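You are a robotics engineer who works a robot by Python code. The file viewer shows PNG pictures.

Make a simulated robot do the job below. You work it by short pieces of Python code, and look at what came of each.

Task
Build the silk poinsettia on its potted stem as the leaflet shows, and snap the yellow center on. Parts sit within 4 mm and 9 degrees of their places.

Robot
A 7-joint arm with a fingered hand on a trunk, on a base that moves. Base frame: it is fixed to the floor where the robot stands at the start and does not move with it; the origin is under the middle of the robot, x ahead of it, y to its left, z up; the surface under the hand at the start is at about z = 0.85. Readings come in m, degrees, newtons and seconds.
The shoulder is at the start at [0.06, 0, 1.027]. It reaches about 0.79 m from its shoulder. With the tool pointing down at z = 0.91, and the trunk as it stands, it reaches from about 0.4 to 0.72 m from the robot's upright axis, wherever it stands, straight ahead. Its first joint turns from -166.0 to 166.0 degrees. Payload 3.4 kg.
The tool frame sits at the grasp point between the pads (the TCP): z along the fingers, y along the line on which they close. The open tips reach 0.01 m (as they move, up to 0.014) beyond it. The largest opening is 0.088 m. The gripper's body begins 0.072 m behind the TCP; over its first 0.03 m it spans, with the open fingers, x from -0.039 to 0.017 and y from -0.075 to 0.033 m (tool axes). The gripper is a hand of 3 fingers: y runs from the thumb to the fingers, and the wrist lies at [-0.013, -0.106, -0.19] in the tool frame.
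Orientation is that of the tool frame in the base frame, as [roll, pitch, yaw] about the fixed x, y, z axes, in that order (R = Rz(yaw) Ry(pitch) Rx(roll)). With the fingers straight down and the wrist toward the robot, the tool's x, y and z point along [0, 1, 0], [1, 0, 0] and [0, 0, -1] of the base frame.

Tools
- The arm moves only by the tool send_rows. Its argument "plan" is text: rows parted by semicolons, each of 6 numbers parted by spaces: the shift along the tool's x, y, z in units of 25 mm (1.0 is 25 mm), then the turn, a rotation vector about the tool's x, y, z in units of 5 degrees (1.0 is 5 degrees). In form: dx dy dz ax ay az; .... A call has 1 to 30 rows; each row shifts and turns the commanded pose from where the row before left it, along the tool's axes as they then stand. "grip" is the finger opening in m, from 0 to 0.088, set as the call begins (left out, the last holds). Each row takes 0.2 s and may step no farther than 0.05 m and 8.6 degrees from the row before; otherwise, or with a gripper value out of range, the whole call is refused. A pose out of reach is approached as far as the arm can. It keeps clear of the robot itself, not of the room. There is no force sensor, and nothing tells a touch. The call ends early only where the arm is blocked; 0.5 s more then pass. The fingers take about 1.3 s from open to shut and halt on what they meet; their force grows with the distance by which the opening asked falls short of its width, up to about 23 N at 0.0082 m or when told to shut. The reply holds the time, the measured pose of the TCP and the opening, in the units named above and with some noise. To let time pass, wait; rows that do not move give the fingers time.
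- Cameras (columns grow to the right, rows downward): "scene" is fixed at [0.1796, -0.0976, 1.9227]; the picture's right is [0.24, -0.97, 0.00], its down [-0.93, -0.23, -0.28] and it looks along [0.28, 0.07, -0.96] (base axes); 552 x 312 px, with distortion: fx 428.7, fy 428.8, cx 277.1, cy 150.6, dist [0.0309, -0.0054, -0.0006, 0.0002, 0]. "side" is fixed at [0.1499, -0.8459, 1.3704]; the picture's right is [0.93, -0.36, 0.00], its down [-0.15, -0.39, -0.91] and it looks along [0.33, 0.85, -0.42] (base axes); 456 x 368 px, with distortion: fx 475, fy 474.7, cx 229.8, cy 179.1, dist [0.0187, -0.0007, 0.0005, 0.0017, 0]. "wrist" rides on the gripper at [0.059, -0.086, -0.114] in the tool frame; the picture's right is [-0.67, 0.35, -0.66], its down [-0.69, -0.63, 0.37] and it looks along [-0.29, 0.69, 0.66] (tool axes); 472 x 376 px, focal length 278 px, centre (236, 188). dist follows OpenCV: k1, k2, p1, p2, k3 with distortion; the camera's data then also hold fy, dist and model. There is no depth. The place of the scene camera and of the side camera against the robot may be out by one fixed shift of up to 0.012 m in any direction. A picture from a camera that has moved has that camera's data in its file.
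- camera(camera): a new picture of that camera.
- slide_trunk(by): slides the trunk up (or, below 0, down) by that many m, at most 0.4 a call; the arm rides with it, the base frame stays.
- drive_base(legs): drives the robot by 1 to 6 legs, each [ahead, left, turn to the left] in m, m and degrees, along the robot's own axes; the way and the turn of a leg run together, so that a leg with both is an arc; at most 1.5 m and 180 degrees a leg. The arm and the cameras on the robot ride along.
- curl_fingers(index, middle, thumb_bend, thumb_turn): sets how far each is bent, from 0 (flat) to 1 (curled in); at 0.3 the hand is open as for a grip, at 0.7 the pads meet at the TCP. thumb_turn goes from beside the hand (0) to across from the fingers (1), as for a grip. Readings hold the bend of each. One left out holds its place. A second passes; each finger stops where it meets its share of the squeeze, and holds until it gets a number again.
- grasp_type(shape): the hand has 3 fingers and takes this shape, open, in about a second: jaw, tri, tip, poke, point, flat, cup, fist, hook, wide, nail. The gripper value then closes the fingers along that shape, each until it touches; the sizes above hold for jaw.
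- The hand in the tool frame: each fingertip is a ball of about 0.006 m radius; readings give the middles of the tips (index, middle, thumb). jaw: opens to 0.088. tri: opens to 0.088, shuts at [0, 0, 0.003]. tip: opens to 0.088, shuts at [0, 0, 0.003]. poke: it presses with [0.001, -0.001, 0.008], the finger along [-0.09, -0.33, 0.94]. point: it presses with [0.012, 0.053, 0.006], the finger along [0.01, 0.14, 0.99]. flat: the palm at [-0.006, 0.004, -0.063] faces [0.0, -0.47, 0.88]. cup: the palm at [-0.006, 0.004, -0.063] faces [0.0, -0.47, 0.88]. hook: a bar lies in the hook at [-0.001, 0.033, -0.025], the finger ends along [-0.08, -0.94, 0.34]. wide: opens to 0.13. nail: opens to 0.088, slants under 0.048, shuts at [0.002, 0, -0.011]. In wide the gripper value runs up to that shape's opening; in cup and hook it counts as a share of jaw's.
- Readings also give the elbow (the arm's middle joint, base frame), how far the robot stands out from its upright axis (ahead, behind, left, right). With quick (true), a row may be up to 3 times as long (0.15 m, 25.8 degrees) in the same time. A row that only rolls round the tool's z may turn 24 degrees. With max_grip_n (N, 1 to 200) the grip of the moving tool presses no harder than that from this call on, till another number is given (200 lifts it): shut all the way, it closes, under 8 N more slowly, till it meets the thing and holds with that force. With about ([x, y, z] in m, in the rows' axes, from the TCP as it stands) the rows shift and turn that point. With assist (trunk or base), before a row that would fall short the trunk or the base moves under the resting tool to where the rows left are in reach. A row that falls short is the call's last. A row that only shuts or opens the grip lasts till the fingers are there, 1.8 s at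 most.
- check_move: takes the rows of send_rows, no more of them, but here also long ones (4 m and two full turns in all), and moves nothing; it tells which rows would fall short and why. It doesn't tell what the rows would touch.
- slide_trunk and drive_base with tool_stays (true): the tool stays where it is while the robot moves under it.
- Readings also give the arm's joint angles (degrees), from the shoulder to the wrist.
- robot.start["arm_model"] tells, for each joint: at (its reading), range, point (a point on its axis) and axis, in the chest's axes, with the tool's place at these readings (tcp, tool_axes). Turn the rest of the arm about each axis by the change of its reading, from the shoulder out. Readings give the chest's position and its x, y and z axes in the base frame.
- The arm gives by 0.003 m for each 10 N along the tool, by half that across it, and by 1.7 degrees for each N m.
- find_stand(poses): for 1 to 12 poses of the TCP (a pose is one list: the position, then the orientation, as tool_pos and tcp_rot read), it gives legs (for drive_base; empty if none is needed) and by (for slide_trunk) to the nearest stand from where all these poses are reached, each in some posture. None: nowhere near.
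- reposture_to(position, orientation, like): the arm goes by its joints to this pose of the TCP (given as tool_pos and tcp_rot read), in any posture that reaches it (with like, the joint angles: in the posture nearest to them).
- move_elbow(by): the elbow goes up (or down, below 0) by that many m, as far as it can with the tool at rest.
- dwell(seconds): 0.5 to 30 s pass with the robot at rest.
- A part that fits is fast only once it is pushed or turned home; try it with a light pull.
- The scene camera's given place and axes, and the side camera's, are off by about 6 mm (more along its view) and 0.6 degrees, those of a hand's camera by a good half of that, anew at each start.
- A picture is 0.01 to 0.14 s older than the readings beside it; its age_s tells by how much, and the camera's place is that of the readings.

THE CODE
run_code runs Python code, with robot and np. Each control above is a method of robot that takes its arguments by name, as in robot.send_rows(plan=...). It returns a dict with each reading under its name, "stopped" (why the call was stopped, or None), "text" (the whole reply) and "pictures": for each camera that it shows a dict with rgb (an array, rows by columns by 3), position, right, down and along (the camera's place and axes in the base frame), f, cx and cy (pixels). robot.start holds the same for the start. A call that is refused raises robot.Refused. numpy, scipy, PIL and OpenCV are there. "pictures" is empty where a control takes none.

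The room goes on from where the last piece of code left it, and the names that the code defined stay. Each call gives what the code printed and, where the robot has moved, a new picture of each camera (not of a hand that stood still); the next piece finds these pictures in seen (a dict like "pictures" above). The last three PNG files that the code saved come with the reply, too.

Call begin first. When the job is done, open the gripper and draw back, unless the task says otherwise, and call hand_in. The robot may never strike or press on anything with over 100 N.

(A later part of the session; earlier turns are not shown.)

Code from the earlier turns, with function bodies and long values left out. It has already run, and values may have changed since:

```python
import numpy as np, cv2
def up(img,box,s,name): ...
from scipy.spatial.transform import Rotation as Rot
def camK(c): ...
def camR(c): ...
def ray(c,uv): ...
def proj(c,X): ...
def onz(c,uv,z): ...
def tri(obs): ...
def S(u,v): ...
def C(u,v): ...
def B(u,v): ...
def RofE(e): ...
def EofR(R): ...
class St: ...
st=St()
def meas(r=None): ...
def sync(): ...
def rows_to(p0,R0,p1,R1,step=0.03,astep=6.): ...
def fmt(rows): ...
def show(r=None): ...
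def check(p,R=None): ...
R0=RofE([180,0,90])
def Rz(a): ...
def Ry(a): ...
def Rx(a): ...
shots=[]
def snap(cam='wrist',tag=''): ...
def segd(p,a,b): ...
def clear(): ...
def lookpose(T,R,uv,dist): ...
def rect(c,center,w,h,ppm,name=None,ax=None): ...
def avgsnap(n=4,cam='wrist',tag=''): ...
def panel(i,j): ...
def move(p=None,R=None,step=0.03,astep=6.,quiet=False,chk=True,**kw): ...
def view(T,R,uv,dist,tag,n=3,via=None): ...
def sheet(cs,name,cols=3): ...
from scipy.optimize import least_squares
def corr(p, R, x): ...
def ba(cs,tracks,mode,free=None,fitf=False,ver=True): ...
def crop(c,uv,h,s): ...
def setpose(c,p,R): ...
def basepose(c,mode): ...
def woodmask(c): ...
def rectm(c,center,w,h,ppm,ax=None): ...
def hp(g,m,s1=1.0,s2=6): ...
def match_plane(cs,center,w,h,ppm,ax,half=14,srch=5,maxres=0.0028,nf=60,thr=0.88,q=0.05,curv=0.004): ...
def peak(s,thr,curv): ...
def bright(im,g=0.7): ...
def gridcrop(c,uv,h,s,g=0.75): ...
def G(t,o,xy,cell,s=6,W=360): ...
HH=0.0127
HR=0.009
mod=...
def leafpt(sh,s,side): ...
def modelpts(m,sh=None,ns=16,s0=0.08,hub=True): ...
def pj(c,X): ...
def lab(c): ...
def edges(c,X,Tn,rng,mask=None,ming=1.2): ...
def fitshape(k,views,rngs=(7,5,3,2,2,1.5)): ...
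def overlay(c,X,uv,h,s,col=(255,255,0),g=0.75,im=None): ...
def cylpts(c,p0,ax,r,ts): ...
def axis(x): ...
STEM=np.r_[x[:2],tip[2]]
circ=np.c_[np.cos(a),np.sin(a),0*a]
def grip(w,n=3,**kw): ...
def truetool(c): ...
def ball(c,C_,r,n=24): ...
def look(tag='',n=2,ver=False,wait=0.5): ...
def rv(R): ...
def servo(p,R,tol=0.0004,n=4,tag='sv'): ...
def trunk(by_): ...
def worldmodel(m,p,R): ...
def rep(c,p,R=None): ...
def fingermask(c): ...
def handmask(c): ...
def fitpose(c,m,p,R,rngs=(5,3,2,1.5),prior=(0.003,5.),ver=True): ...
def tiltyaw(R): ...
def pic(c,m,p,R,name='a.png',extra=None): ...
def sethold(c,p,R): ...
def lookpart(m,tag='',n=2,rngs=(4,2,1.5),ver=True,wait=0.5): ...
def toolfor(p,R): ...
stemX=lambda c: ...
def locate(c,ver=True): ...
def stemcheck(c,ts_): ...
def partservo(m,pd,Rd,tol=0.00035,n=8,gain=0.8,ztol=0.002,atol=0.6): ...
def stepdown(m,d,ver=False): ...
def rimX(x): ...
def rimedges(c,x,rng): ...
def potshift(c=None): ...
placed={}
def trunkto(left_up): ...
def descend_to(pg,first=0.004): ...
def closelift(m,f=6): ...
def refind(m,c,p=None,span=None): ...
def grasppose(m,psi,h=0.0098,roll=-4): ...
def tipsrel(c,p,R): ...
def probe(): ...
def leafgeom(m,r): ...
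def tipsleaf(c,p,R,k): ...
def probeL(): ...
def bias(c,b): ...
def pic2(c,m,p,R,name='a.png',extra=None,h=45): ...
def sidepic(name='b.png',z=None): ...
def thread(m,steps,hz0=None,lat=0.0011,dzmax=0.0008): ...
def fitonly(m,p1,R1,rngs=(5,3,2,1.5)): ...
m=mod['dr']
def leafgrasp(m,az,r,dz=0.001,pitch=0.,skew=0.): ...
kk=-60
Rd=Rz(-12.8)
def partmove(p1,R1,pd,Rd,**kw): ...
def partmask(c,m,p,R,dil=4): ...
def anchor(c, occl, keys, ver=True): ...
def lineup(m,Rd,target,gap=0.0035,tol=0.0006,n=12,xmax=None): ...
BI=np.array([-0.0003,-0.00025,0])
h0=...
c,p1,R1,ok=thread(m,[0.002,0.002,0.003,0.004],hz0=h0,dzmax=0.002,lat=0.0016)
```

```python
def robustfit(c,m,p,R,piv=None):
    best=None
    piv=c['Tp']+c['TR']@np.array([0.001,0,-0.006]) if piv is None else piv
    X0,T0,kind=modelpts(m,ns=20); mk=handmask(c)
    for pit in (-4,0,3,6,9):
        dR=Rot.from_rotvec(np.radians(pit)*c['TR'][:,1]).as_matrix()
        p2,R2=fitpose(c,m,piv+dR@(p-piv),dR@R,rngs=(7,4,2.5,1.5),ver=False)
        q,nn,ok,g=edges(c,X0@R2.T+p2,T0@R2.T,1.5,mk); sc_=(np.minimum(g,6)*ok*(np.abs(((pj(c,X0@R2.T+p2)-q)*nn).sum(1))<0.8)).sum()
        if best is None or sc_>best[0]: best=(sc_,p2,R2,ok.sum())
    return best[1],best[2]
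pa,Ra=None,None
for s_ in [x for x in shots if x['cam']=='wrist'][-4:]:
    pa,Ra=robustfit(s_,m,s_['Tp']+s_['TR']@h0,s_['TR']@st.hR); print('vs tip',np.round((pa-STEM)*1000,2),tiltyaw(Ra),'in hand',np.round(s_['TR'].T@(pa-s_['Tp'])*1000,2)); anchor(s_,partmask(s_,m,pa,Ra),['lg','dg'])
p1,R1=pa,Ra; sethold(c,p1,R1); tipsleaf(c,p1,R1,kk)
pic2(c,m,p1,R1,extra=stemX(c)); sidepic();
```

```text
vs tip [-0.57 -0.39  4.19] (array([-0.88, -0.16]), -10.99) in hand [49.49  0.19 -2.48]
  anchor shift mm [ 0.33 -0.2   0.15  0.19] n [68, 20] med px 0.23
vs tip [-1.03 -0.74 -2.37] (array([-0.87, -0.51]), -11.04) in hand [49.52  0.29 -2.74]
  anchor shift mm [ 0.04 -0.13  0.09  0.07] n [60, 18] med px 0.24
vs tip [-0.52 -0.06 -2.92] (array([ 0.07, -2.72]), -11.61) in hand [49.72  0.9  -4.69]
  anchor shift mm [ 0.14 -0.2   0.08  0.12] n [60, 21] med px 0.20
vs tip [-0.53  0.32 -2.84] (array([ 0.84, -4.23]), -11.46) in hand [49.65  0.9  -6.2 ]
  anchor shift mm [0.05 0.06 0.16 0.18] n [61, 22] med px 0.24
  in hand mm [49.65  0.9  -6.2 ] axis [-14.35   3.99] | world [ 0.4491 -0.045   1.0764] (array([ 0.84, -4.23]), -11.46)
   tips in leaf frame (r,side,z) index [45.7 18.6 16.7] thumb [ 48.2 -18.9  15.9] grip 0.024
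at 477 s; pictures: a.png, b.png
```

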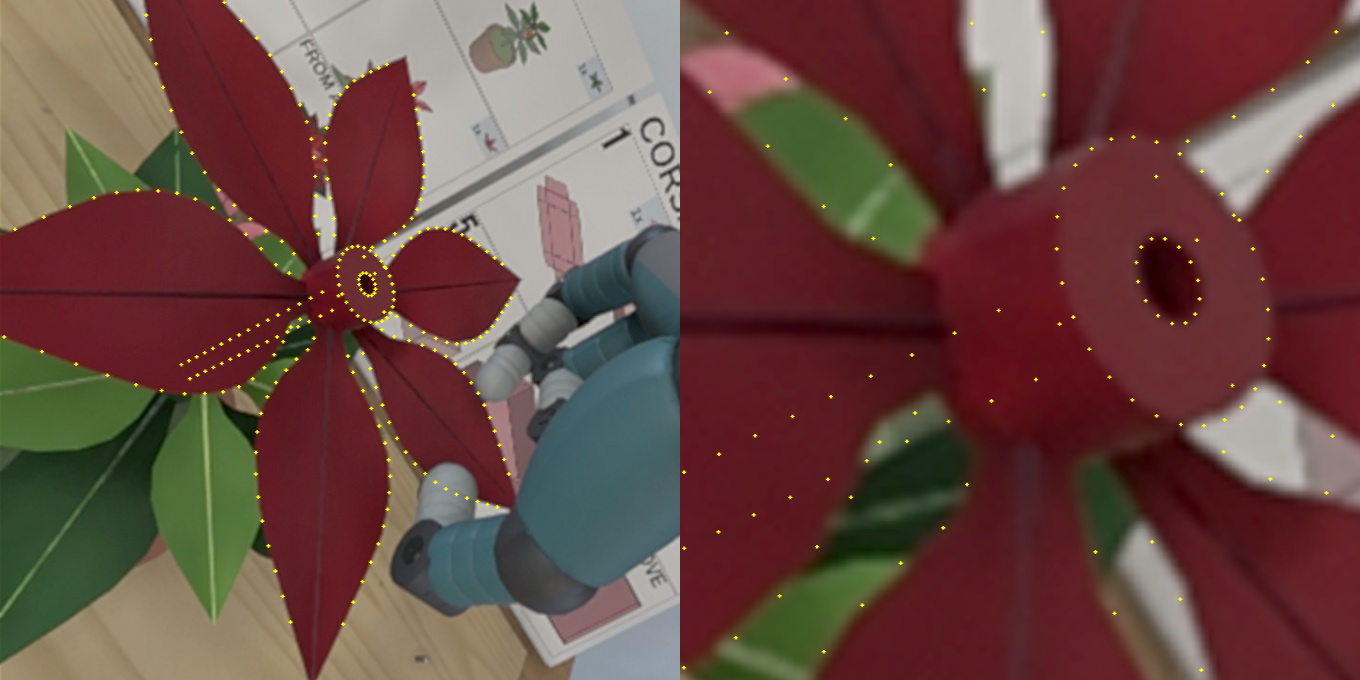

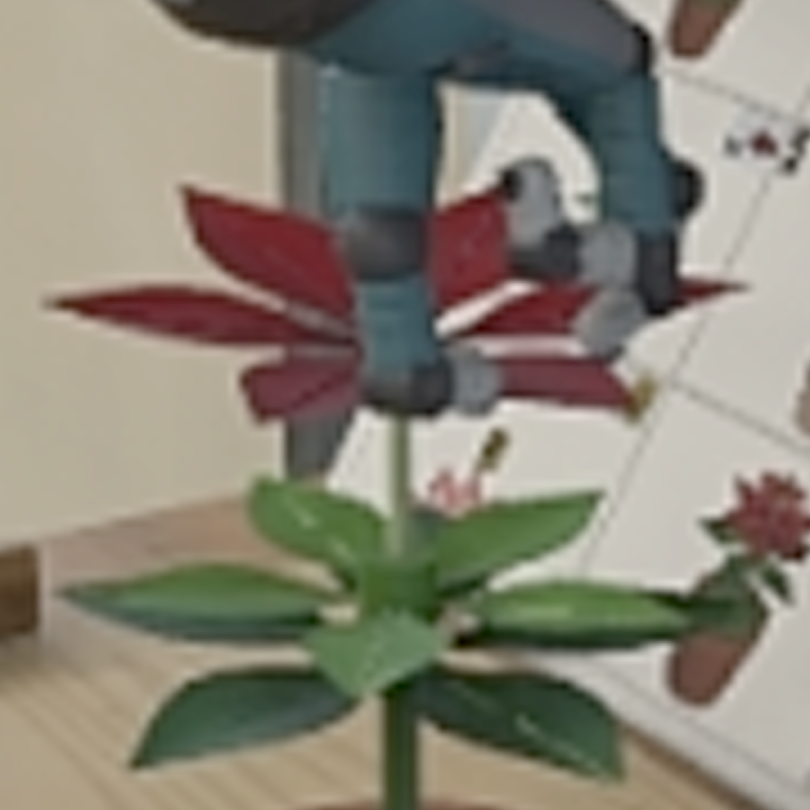

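```python
def lookpart2(m,keys=(),n=1):
    c=look('lp',n=n); p,R=robustfit(c,m,c['Tp']+c['TR']@st.hp,c['TR']@st.hR)
    st.hp=c['TR'].T@(p-c['Tp']); st.hR=c['TR'].T@R
    a_=anchor(c,partmask(c,m,p,R),keys,ver=False) if keys else np.zeros(3)
    print('vs tip',np.round((p-STEM)*1000,2),'anchor',np.round(a_[:2]*1000,2),tiltyaw(R),'in hand',np.round(st.hp*1000,2),'TCP',np.round(c['Tp']*1000,1)); return c,p,R,a_
for i in range(4):
    move(st.p+[0.0005,0,0],quiet=True); c,p1,R1,a_=lookpart2(m,['lg','dg'])
    if p1[2]-STEM[2]<-0.0037 or p1[0]-STEM[0]>0.0002: break
```

```text
vs tip [-0.01 -0.57 -7.59] anchor [ 0.04 -0.05] (array([-0.75, -0.66]), -11.0) in hand [49.62  0.25 -2.81] TCP [ 467.2  -91.9 1077.8]
at 478 s; pictures: scene, wrist, side
```

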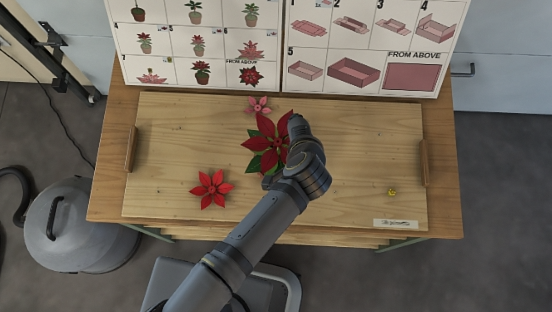

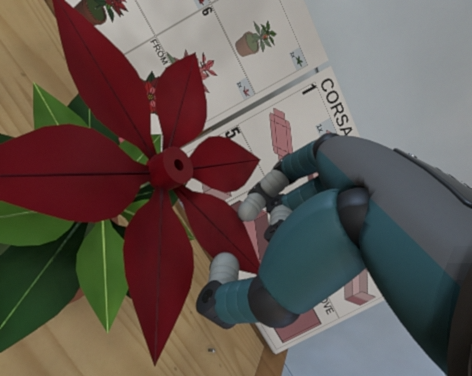

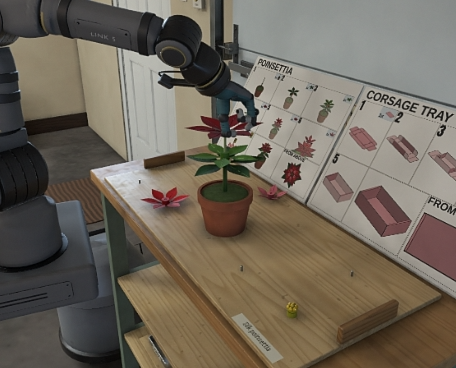

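```python
def slide(m,steps,h0,keys=(),dzmax=0.0025):
    for d in steps:
        trunk(-d); c,p,R,a_=lookpart2(m,keys)
        if (h0-st.hp)[2]>dzmax: print('HALT'); return c,p,R,False
    return c,p,R,True
c,p1,R1,ok=slide(m,[0.003,0.004,0.007,0.010,0.012],h0,['lg','dg']); potshift(c); tipsleaf(c,p1,R1,kk)
pic2(c,m,p1,R1,extra=stemX(c)); sidepic();
```

```text
vs tip [  0.04  -0.52 -10.3 ] anchor [-0.   -0.06] (array([-0.7 , -1.04]), -11.46) in hand [49.72  0.65 -3.15] TCP [ 467.   -92.2 1074.7]
vs tip [ -0.1    0.04 -13.16] anchor [ 0.07 -0.03] (array([-0.6 , -1.16]), -11.63) in hand [49.69  0.81 -3.29] TCP [ 466.7  -91.7 1071.7]
vs tip [  0.09  -0.42 -20.63] anchor [ 0.05 -0.1 ] (array([-0.63, -1.19]), -11.61) in hand [49.73  0.78 -3.37] TCP [ 466.9  -92.2 1064.2]
vs tip [  0.12  -0.44 -31.18] anchor [ 0.11 -0.01] (array([-0.75, -0.73]), -11.22) in hand [49.67  0.33 -3.13] TCP [ 467.3  -91.9 1053.9]
vs tip [ -0.41   0.   -42.24] anchor [ 0.18 -0.29] (array([-0.51, -0.75]), -11.36) in hand [49.69  0.21 -3.6 ] TCP [ 467.   -91.5 1042.4]
  pot shift mm (side; wrist) [array([0.03, 0.01])]
   tips in leaf frame (r,side,z) index [46.2 19.  16.3] thumb [ 48.5 -18.5  15.5] grip 0.0243
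at 484 s; pictures: scene, wrist, side, a.png, b.png
```

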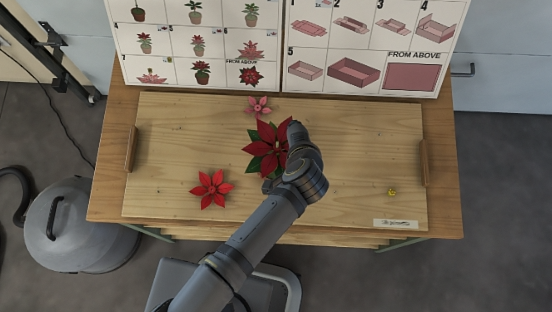

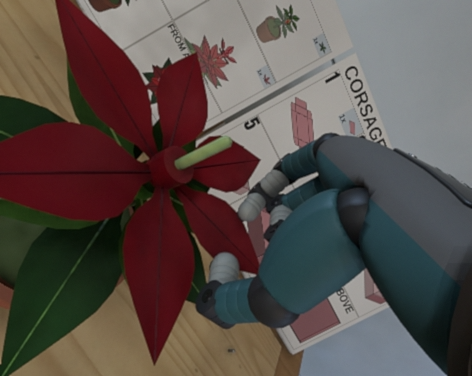

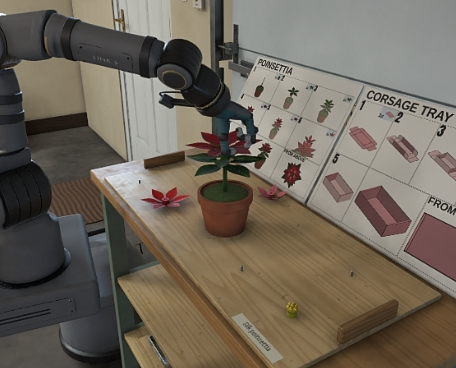

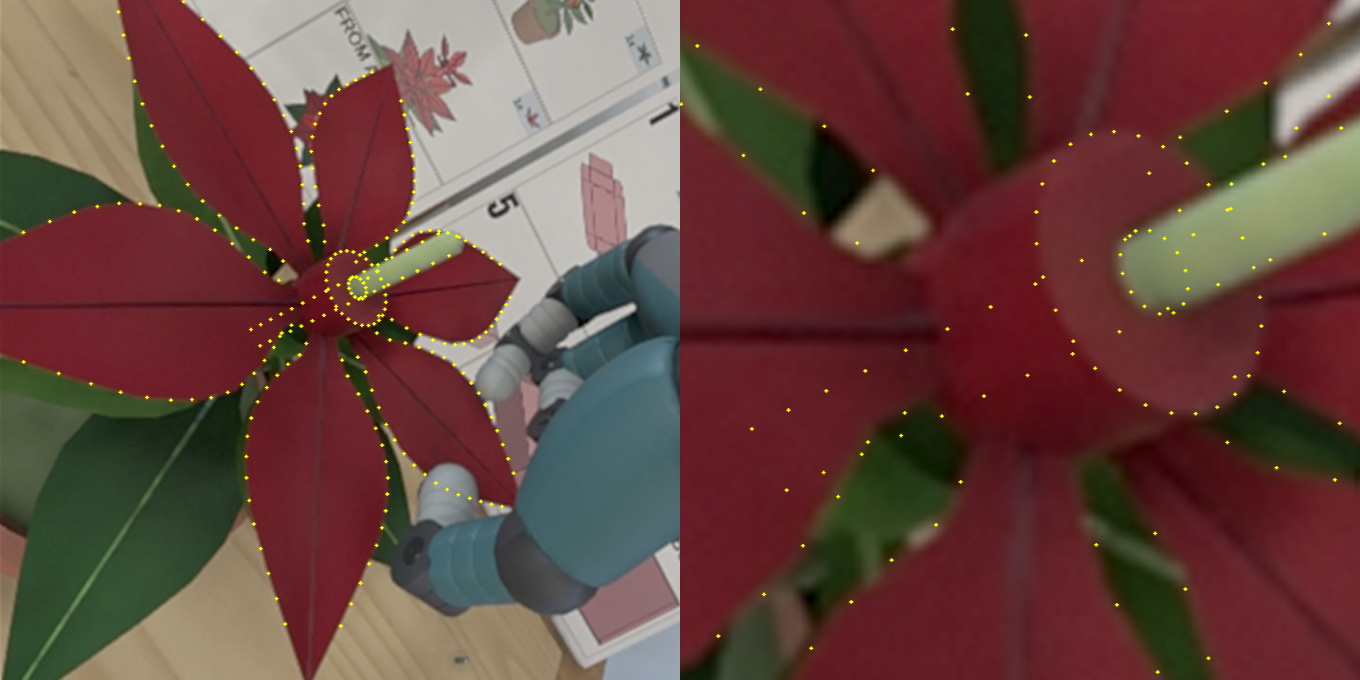

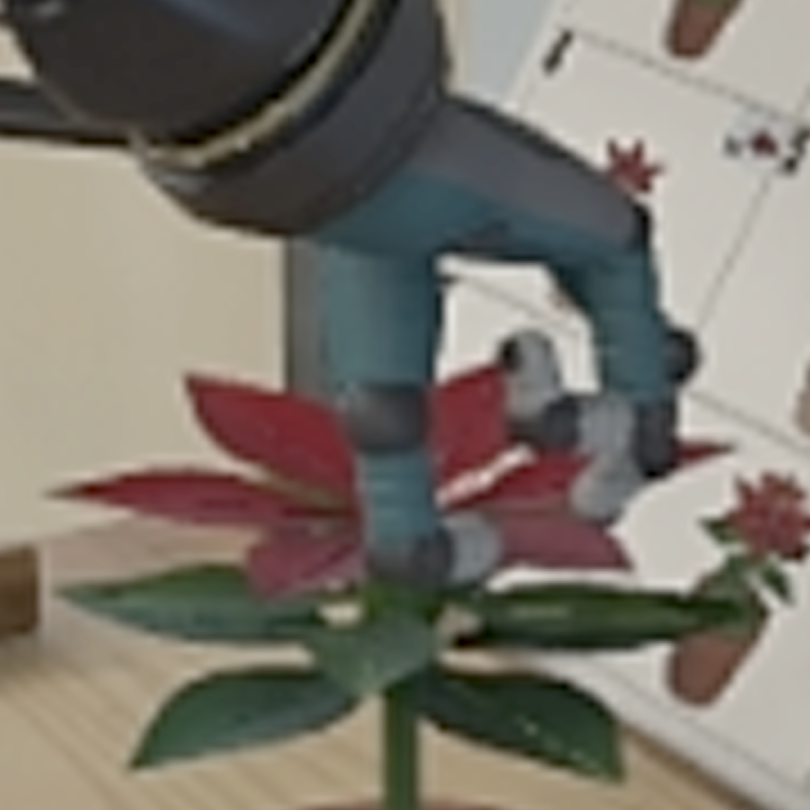

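```python
c,p1,R1,ok=slide(m,[0.0045,0.0015],h0,['lg','dg'])
grip(0.043,6); c,p1,R1=fitonly(m,p1,R1,(7,4,2,1.5)); tipsleaf(c,p1,R1,kk)
trunk(0.008); c,p1,R1=fitonly(m,p1,R1); tipsleaf(c,p1,R1,kk)
trunk(0.04); move(st.p+[0,0,0.04],quiet=True); c,p1,R1=fitonly(m,p1,R1); anchor(c,partmask(c,m,p1,R1),['lg','dg']); potshift()
pic2(c,m,p1,R1)
```

```text
vs tip [ -0.37  -0.28 -46.13] anchor [ 0.16 -0.29] (array([-0.35, -1.19]), -11.74) in hand [49.82  0.56 -3.93] TCP [ 466.8  -92.1 1038.1]
vs tip [ -0.24  -0.21 -48.  ] anchor [ 0.36 -0.37] (array([-0.24, -1.58]), -11.57) in hand [49.79  0.58 -4.14] TCP [ 466.9  -92.  1036. ]
grip 0.043 -> 0.042 [0.58, 0.93, 0.38, 1.0] [[-0.0007, 0.027, -0.0111], [-0.0079, -0.003, -0.0404], [0.001, -0.0284, -0.011]] None
  part [ 0.4495 -0.0454  1.0312] (array([0.29, 0.  ]), -11.64)
   tips in leaf frame (r,side,z) index [47.  27.5 18.3] thumb [ 48.7 -27.7  13. ] grip 0.042
  part [ 0.4494 -0.0453  1.0313] (array([ 0.39, -0.32]), -11.47)
   tips in leaf frame (r,side,z) index [47.1 27.4 26.6] thumb [ 48.6 -27.7  21.3] grip 0.042
  part [ 0.45   -0.0454  1.031 ] (array([ 0.04, -0.17]), -11.58)
  anchor shift mm [ 0.39 -0.28  0.58 -0.07] n [1, 19] med px 0.08
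  pot shift mm (side; wrist) [array([0.05, 0.04])]
at 493 s; pictures: scene, wrist, side, a.png
```

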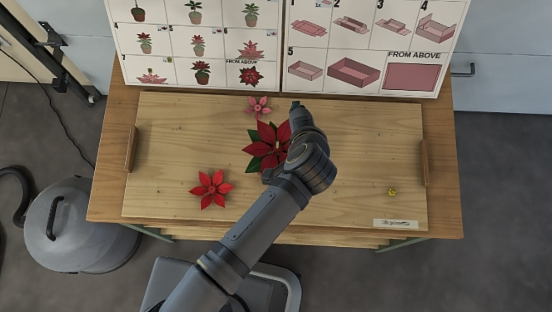

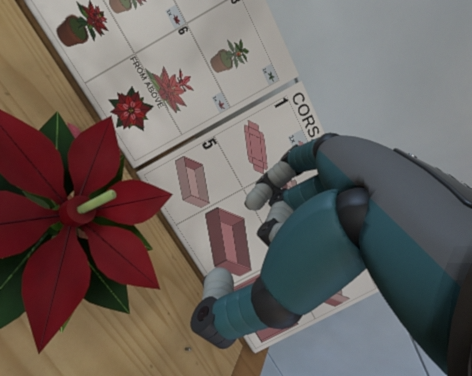

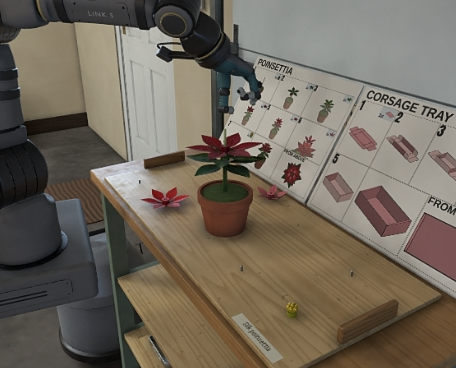

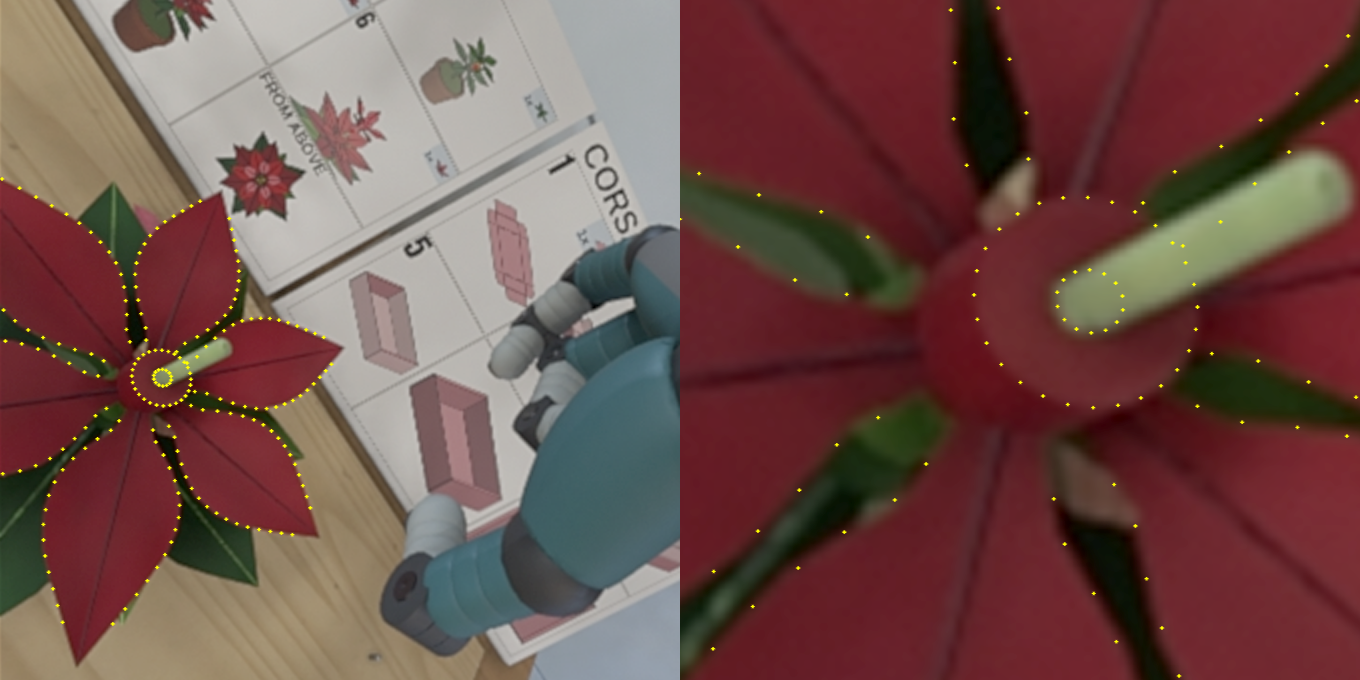

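```python
placed['dr']=(np.r_[STEM[:2],1.0308],Rz(-11.6))
m=mod['r']
def notch(m,lat,rb=0.0062):
    # radius along the gap's bisector at which a ball with lateral offset lat touches the leaf's edge
    s_=np.linspace(0.1,1,400); E=leafpt(m['sh'],s_,1); h=np.pi/m['n']
    for rho in np.arange(0.08,0.012,-0.0001):
        b=np.array([rho*np.cos(h)+lat*np.sin(h),rho*np.sin(h)-lat*np.cos(h)]); d=np.linalg.norm(E[:,:2]-b,axis=1)
        if d.min()<rb: return rho,E[d.argmin()]
print(notch(m,0),notch(m,0.0073)); print(notch(mod['pk'],0),notch(mod['pk'],0.0073))
rt,et=notch(m,0); rf,ef=notch(m,0.0073)
def notchgrasp(m,psi,roll=-3.5,hmid=0.0099):
    Rg=Rz(psi)@Ry(roll)@R0; return m['p']+Rz(psi)@np.array([(rf-rt)/2,0,hmid])-Rg@np.array([-0.0002,-0.0004,0.0029]),Rg
move([0.42,-0.02,1.15],Rz(-10)@R0); move([0.37,0.13,1.13],Rz(-10)@R0); trunkto(0.09); clear(); show()
for psi in (m['yaw']+30,m['yaw']-30):
    pg,Rg=notchgrasp(m,psi); print(pg); check(pg,Rg)
```

```text
(np.float64(0.0380999999999988), array([0.0322, 0.0129, 0.0114])) (np.float64(0.04529999999999901), array([0.04  , 0.0109, 0.0134]))
(np.float64(0.025599999999998443), array([0.0214, 0.0089, 0.0097])) (np.float64(0.03279999999999865), array([0.0282, 0.0078, 0.013 ]))
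err mm [ 2.8  5.1 -0.7] deg [-0.31 -0.05 -0.3 ] pos [0.4228, -0.0149, 1.1493] rot [179.9, 0.3, 79.7] grip 0.042 stopped None q [67.9, -30.9, 43.4, 106.0, 31.6, 61.5, -18.0]
err mm [ 5.8  3.5 -1.6] deg [-0.33 -0.14 -0.4 ] pos [0.3758, 0.1335, 1.1284] rot [179.8, 0.3, 79.6] grip 0.042 stopped None q [28.7, -32.3, 41.8, 111.3, 6.7, 59.1, 23.6]
wrist [0.2671 0.1427 1.3134] elbow [-0.0326  0.0758  1.2638] forearm-stem 0.351 hand-stem 0.227
pos [0.3739, 0.1358, 1.1235] rot [179.9, 0.2, 79.7] grip 0.042 stopped None q [28.2, -32.2, 41.5, 111.3, 6.6, 59.2, 23.7]
[0.361  0.102  0.8724]
would fall short: row 5, 6 (row 5: joint 4 at its end (1 is at the shoulder); short by 0.02 m and 2.0 degrees; the last pose is in reach with the trunk moved by -0.1 m; with assist the robot looks for a place from which the rows are in reach)
fingertips at the last pose, as now bent (base frame): [[0.391, 0.115, 0.883], [0.364, 0.097, 0.91], [0.339, 0.097, 0.88]]
[0.3605 0.0982 0.8724]
every row is in reach
fingertips at the last pose, as now bent (base frame): [[0.386, 0.085, 0.883], [0.356, 0.1, 0.91], [0.344, 0.121, 0.88]]
at 498 s; pictures: scene, wrist, side
```

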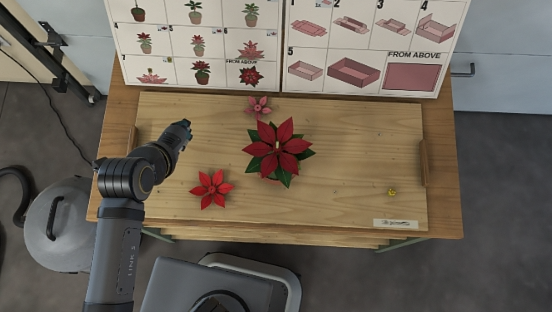

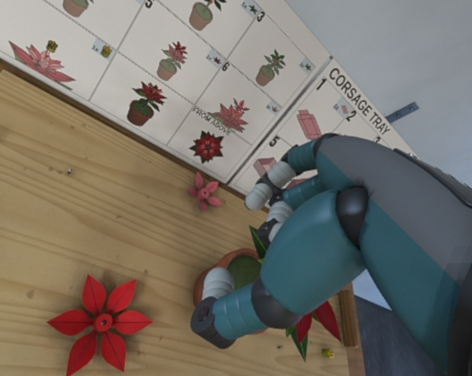

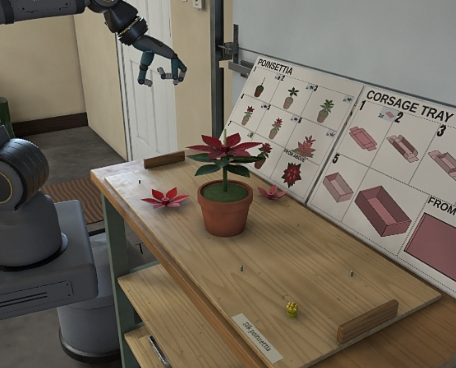

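```python
psi=m['yaw']-30; pg,Rg=notchgrasp(m,psi)
st.last=robot.grasp_type(shape='tri'); grip(0.082,3,max_grip_n=200)
move([0.345,0.125,1.1],Rg); clear()
move([0.345,0.12,0.93],Rg); clear()
c=look(ver=True); move(st.p+(pg+[0,0,0.035]-c['Tp']),quiet=True)
c=servo(pg+[0,0,0.028],Rg,tol=0.0007,n=4); show()
def tipsnotch(c,p,R,k):
    t=((c['Tp']+c['tips']@c['TR'].T)-p)@R@Rz(k)
    print('   tips (along,side,z)',np.round(t*1000,1).tolist(),'grip',st.last['grip_width'])
kk=-30
p1,R1=fitpose(c,m,m['p'],Rz(m['yaw'])); tipsnotch(c,p1,R1,kk); pic(c,m,p1,R1)
```

```text
grip 0.082 -> 0.0808 [0.33, 0.32, 0.34, 0.97] [[0.0067, 0.0471, 0.003], [-0.0069, 0.047, 0.0038], [0.0007, -0.0476, 0.0024]] None
err mm [ 5.3  5.6 -1.1] deg [ 0.01 -0.14  0.08] pos [0.3503, 0.1306, 1.0989] rot [176.4, -0.1, 49.4] grip 0.0807 stopped None q [24.9, -31.1, 50.8, 113.2, -13.7, 70.0, 68.8]
wrist [0.2522 0.1971 1.2818] elbow [-0.0336  0.0734  1.2624] forearm-stem 0.373 hand-stem 0.225
err mm [ 7.   5.3 -1.8] deg [-0.07 -0.08  0.08] pos [0.352, 0.1253, 0.9282] rot [176.4, 0.0, 49.4] grip 0.0807 stopped None q [40.1, -25.3, 77.6, 135.1, -21.8, 44.0, 93.7]
wrist [0.2542 0.192  1.1112] elbow [0.0006 0.0922 1.2663] forearm-stem 0.309 hand-stem 0.216
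loc n [66, 167] dx [ 0.79  0.71  0.25 -0.01  0.07 -0.08] med 0.35 sd [0.08 0.11 0.11 0.02 0.02 0.02]
 servo err mm [ 1.2   0.98 -7.15] deg [ 0.03  0.15 -0.14]
 servo err mm [-0.32 -0.66  0.81] deg [ 0.04  0.14 -0.12]
 servo err mm [-0.14  0.57  0.05] deg [ 0.04  0.14 -0.13]
pos [0.3594, 0.0976, 0.9015] rot [176.3, 0.0, 49.5] grip 0.0807 stopped None q [49.1, -25.0, 83.0, 139.3, -25.0, 35.7, 95.5]
  fit n 191 med px 0.13 dx [-0.18  0.5   0.53  0.17  0.07  0.02] sd [0.06 0.15 0.23 0.14 0.18 0.05]
   tips (along,side,z) [[51.9, 6.4, 40.4], [51.8, -7.2, 39.6], [-42.7, 0.3, 34.7]] grip 0.0807
at 508 s; pictures: scene, wrist, side, a.png
```

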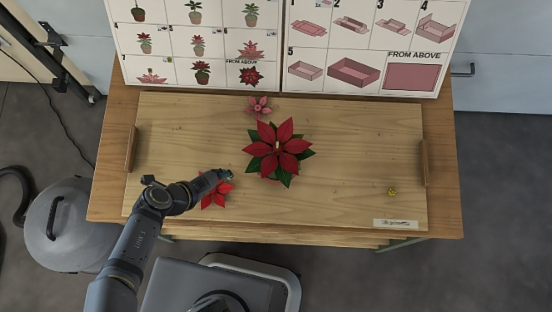

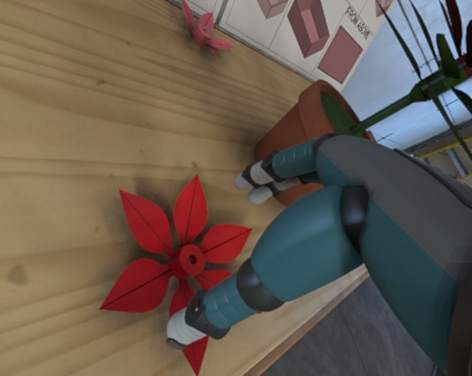

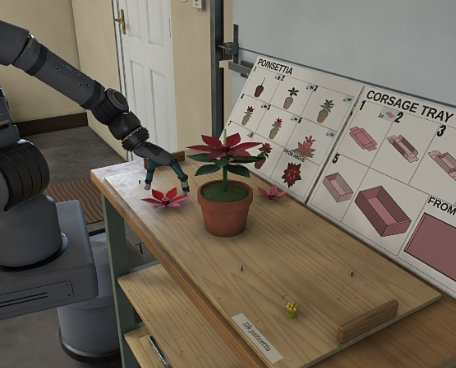

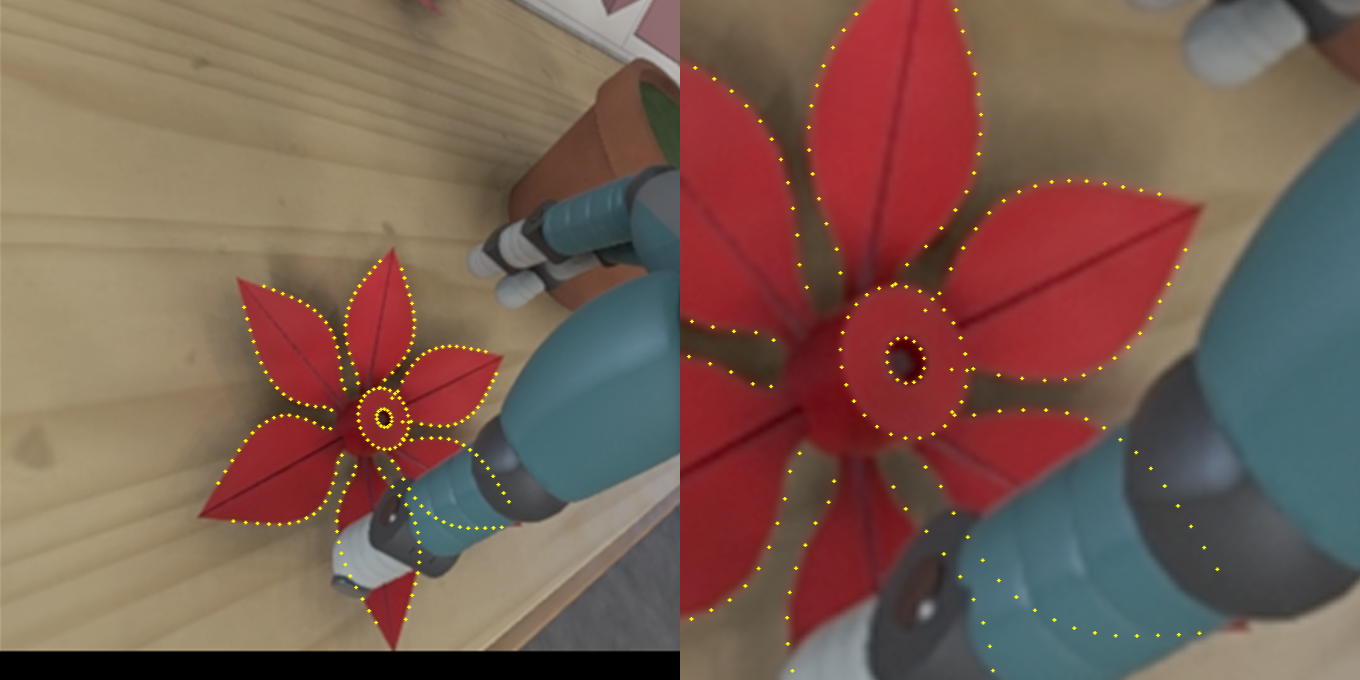

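```python
def probeN():
    c=look(); p1,R1=fitpose(c,m,m['p'],Rz(m['yaw']),ver=False); print('TCP-err',np.round((c['Tp']-pg)*1000,2),'cmd %.1f'%((st.p[2]-pg[2])*1000),'part',np.round((p1-m['p'])*1000,2),tiltyaw(R1)); tipsnotch(c,p1,R1,kk); return c,p1,R1
trunk(pg[2]+0.006-c['Tp'][2]); c,p1,R1=probeN()
trunk(pg[2]+0.0005-c['Tp'][2]); c,p1,R1=probeN()
grip(0.0,6,max_grip_n=4); c,p1,R1=probeN(); sethold(c,p1,R1)
for d in [0.005,0.001,-0.001,0.001]:
    trunk(d); c,p1,R1=lookpart(m,ver=False,wait=3,rngs=(7,4,2,1.5)); tipsnotch(c,p1,R1,kk)
pic(c,m,p1,R1)
```

```text
TCP-err [ 0.19 -0.82  5.82] cmd 8.5 part [-0.09  0.4   0.24] (array([-0.19, -0.11]), -10.59)
   tips (along,side,z) [[52.0, 6.2, 18.3], [52.0, -7.4, 17.5], [-42.5, 0.2, 13.0]] grip 0.0807
TCP-err [ 0.31 -0.74  0.21] cmd 3.2 part [-0.05  0.36  0.24] (array([-0.23, -0.08]), -10.56)
   tips (along,side,z) [[52.0, 6.4, 12.6], [52.0, -7.3, 11.9], [-42.5, 0.3, 7.5]] grip 0.0807
grip 0.0 -> 0.0644 [0.42, 0.4, 0.41, 0.99] [[0.0074, 0.036, 0.0038], [-0.0069, 0.0391, 0.004], [0.0004, -0.0378, 0.0041]] None
TCP-err [ 0.42 -0.8   0.16] cmd 3.2 part [-0.63  0.18  0.15] (array([-0.08, -0.35]), -9.08)
   tips (along,side,z) [[41.6, 6.5, 11.4], [44.3, -7.8, 11.5], [-32.2, 1.4, 6.2]] grip 0.0644
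  in hand mm [-0.15 -6.06 12.46] axis [-0.23  3.8 ] | world [0.3568 0.1007 0.8598] (array([-0.08, -0.35]), -9.08)
  in hand mm [-0.08 -5.91 12.34] axis [-1.11  4.08] | world [0.3567 0.1006 0.8648] (array([-0.44, -1.2 ]), -8.68)
   tips (along,side,z) [[41.7, 6.3, 12.1], [44.1, -8.0, 11.7], [-32.3, 1.5, 8.1]] grip 0.0633
  in hand mm [-0.08 -5.86 12.07] axis [-0.18  4.15] | world [0.3568 0.1013 0.8667] (array([ 0.23, -0.53]), -8.99)
   tips (along,side,z) [[41.6, 6.3, 12.0], [44.1, -8.0, 11.3], [-32.7, 1.2, 7.8]] grip 0.0623
  in hand mm [-0.29 -5.59 11.79] axis [0.41 4.13] | world [0.3565 0.1008 0.8657] (array([ 0.59, -0.08]), -8.47)
   tips (along,side,z) [[41.4, 6.0, 11.7], [44.9, -8.7, 11.8], [-32.0, 1.3, 7.8]] grip 0.061
  in hand mm [-0.63 -5.76 12.07] axis [1.45 3.73] | world [0.3567 0.1006 0.8662] (array([0.97, 0.97]), -8.54)
   tips (along,side,z) [[41.6, 6.2, 11.9], [45.1, -8.6, 11.7], [-32.1, 1.0, 8.0]] grip 0.0628
at 527 s; pictures: scene, wrist, side, a.png
```

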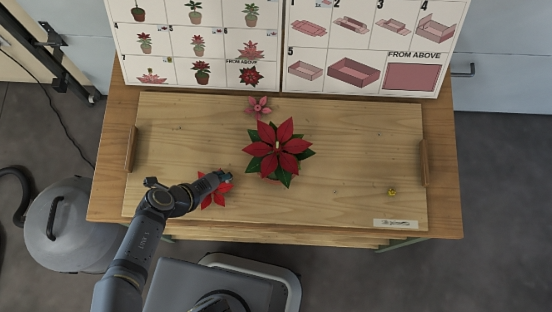

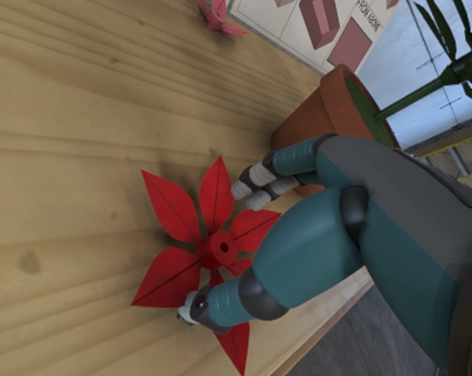

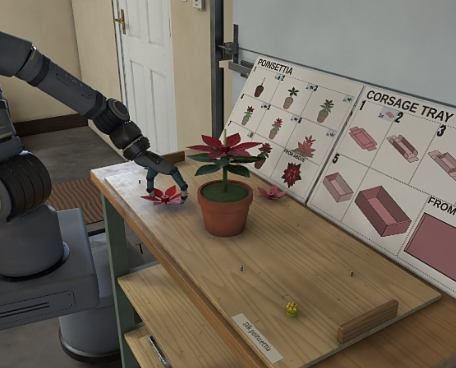

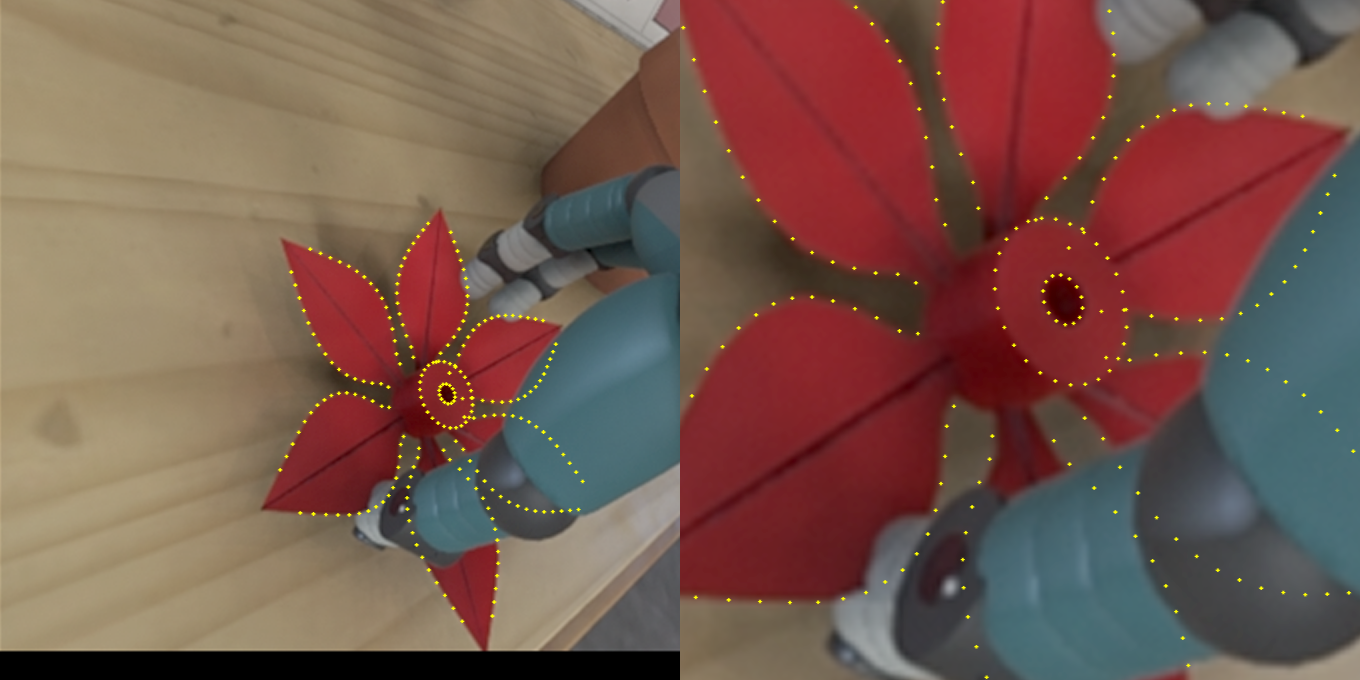

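```python
for d in [0.004,0.006,0.001,-0.001,0.001,0.012]:
    trunk(d); c,p1,R1=lookpart(m,ver=False,wait=3,rngs=(7,4,2,1.5)); tipsnotch(c,p1,R1,kk)
pic(c,m,p1,R1)
```

```text
in hand mm [-0.23 -5.74 11.91] axis [1.24 3.99] | world [0.3567 0.1007 0.8702] (array([1.02, 0.65]), -8.98)
   tips (along,side,z) [[41.5, 6.1, 11.9], [45.1, -8.6, 11.7], [-32.2, 0.4, 7.7]] grip 0.0614
  in hand mm [-0.3  -5.64 12.07] axis [1.24 4.01] | world [0.3568 0.1005 0.8761] (array([1.03, 0.63]), -8.97)
   tips (along,side,z) [[41.4, 6.2, 12.0], [45.0, -8.5, 11.9], [-32.3, 0.4, 7.8]] grip 0.0614
  in hand mm [-0.81 -5.66 11.88] axis [1.76 3.93] | world [0.3566 0.1002 0.878 ] (array([1.32, 1.09]), -8.4)
   tips (along,side,z) [[42.0, 6.5, 12.3], [45.0, -8.6, 11.6], [-32.2, 1.2, 7.7]] grip 0.0607
  in hand mm [-0.37 -5.34 12.02] axis [1.48 3.  ] | world [0.3567 0.1001 0.8766] (array([0.43, 1.47]), -8.87)
   tips (along,side,z) [[41.8, 6.4, 11.7], [44.9, -8.5, 11.0], [-33.4, 1.8, 7.0]] grip 0.0625
  in hand mm [-0.37 -5.64 11.81] axis [0.95 3.27] | world [0.3571 0.1004 0.8775] (array([0.28, 0.9 ]), -8.91)
   tips (along,side,z) [[41.9, 6.0, 11.3], [43.5, -8.8, 10.9], [-32.8, 1.4, 7.9]] grip 0.0612
  in hand mm [-0.5  -5.46 11.98] axis [1.11 3.15] | world [0.3575 0.1002 0.8892] (array([0.25, 1.1 ]), -8.86)
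   tips (along,side,z) [[41.7, 6.0, 11.4], [43.4, -8.7, 10.9], [-33.0, 1.5, 8.1]] grip 0.0612
at 550 s; pictures: scene, wrist, side, a.png
```

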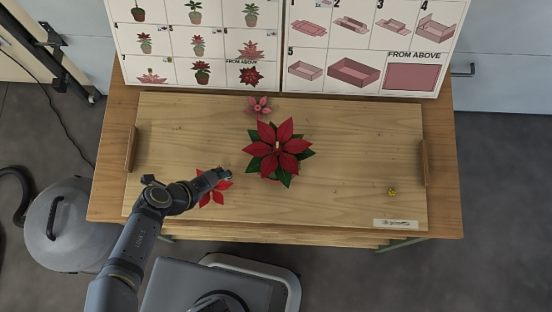

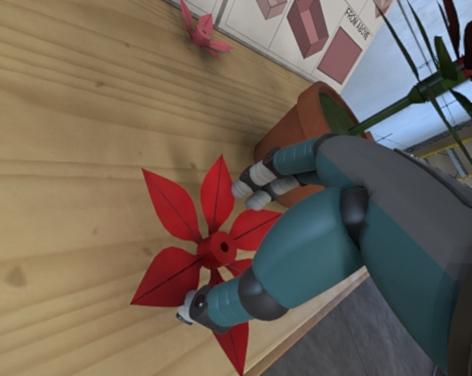

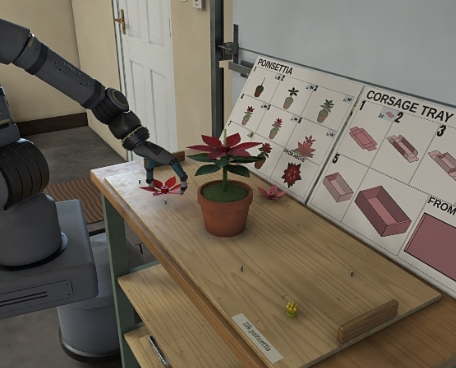

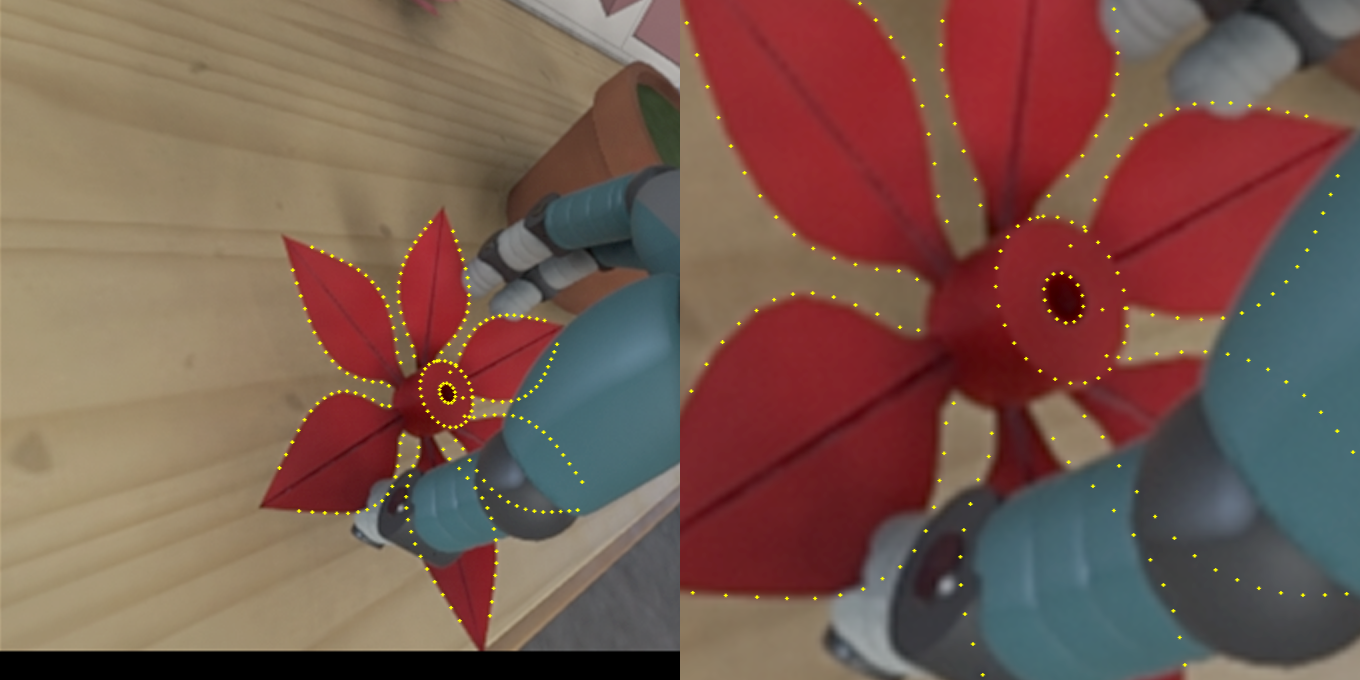

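```python
Rd=Rz(20.5)
partmove(p1,R1,np.array([0.35,0.14,0.91]),Rz(-8.9),step=0.012); c,p1,R1=lookpart(m,ver=False,rngs=(7,4,2,1.5))
partmove(p1,R1,np.array([0.36,0.14,1.115]),Rz(-8.9),step=0.015); c,p1,R1=lookpart(m,ver=False,rngs=(7,4,2,1.5)); tipsnotch(c,p1,R1,kk); clear()
assert abs(st.hp[2]-0.012)<0.002
partmove(p1,R1,STEM+[0,0,0.03],Rd,step=0.015,astep=3); c,p1,R1=lookpart(m,ver=True,rngs=(7,4,2,1.5)); tipsnotch(c,p1,R1,kk); clear()
c,p1,R1=partservo(m,STEM+[0,0,0.010],Rd,tol=0.001,n=3,atol=1.5); tipsnotch(c,p1,R1,kk)
a_=anchor(c,partmask(c,m,p1,R1),['dr','lg','dg'])
pic2(c,m,p1,R1,extra=stemX(c)); sidepic();
```

```text
err mm [ 5.6  5.1 -2. ] deg [-0.21 -0.25 -0.28] pos [0.352, 0.1388, 0.9234] rot [176.7, -1.0, 49.0] grip 0.0608 stopped None q [44.0, -24.8, 83.5, 133.8, -21.9, 43.8, 97.1]
  in hand mm [-0.61 -5.42 11.88] axis [1.85 3.05] | world [0.349  0.1407 0.9099] (array([0.32, 0.71]), -9.38)
err mm [ 6.   6.6 -1.3] deg [-0.22  0.26 -0.35] pos [0.3634, 0.1395, 1.1291] rot [177.3, -1.4, 49.4] grip 0.0658 stopped None q [24.8, -25.7, 51.1, 105.1, -16.5, 74.2, 69.7]
  in hand mm [ 0.56 -5.79 10.7 ] axis [4.97 3.77] | world [0.3596 0.1433 1.1184] (array([3.06, 2.15]), -10.16)
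   tips (along,side,z) [[41.0, 5.0, 10.6], [42.9, -8.3, 9.0], [-30.2, -0.7, 5.5]] grip 0.0638
wrist [0.2643 0.2008 1.3131] elbow [-0.0146  0.0618  1.2764] forearm-stem 0.387 hand-stem 0.239
err mm [ 4.7  3.6 -4.2] deg [-0.28 -0.05 -0.42] pos [0.4535, -0.0504, 1.1171] rot [176.2, -5.1, 80.0] grip 0.0629 stopped None q [9.3, -14.8, -2.4, 109.5, 6.4, 44.7, -2.9]
loc n [566, 36] dx [-0.13  0.87 -0.9  -0.13 -0.03 -0.06] med 0.48 sd [0.13 0.16 0.06 0.02 0.01 0.01]
  fit n 140 med px 0.35 dx [ 0.15  0.08  0.56 -0.27 -0.2  -0.27] sd [0.11 0.07 0.13 0.15 0.15 0.08]
  in hand mm [ 0.68 -5.57 10.16] axis [5.21 3.53] | world [ 0.4492 -0.0482  1.1074] (array([-0.36,  0.15]), 20.09)
   tips (along,side,z) [[40.9, 5.1, 9.9], [42.8, -8.2, 8.2], [-30.4, -1.0, 5.0]] grip 0.0627
wrist [ 0.3317 -0.0583  1.2978] elbow [0.0259 0.0046 1.2897] forearm-stem 0.249 hand-stem 0.108
  in hand mm [ 0.79 -6.03  9.84] axis [5.91 3.02] | world [ 0.4488 -0.0479  1.1077] (array([-0.72,  0.94]), 19.33)
 part err mm [  0.89   2.67 -18.48] deg [0.93 0.73 1.17] grip 0.0611
  in hand mm [ 0.53 -5.92  9.56] axis [5.68 2.6 ] | world [ 0.4489 -0.0464  1.09  ] (array([-0.38, -0.56]), 21.7)
 part err mm [ 0.77  1.1  -0.77] deg [-0.55  0.39 -1.2 ] grip 0.0605
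  in hand mm [ 0.46 -5.79  9.71] axis [5.79 2.64] | world [ 0.4503 -0.0456  1.0898] (array([0.01, 0.2 ]), 20.63)
 part err mm [-0.61  0.34 -0.55] deg [ 0.2  -0.01 -0.13] grip 0.0605
   tips (along,side,z) [[40.0, 5.8, 8.0], [42.7, -9.7, 7.5], [-29.8, -1.4, 5.4]] grip 0.0605
  anchor shift mm [-0.22  0.14 -0.15  0.   -0.18] n [85, 0, 37] med px 0.31
at 562 s; pictures: scene, wrist, side, a.png, b.png
```

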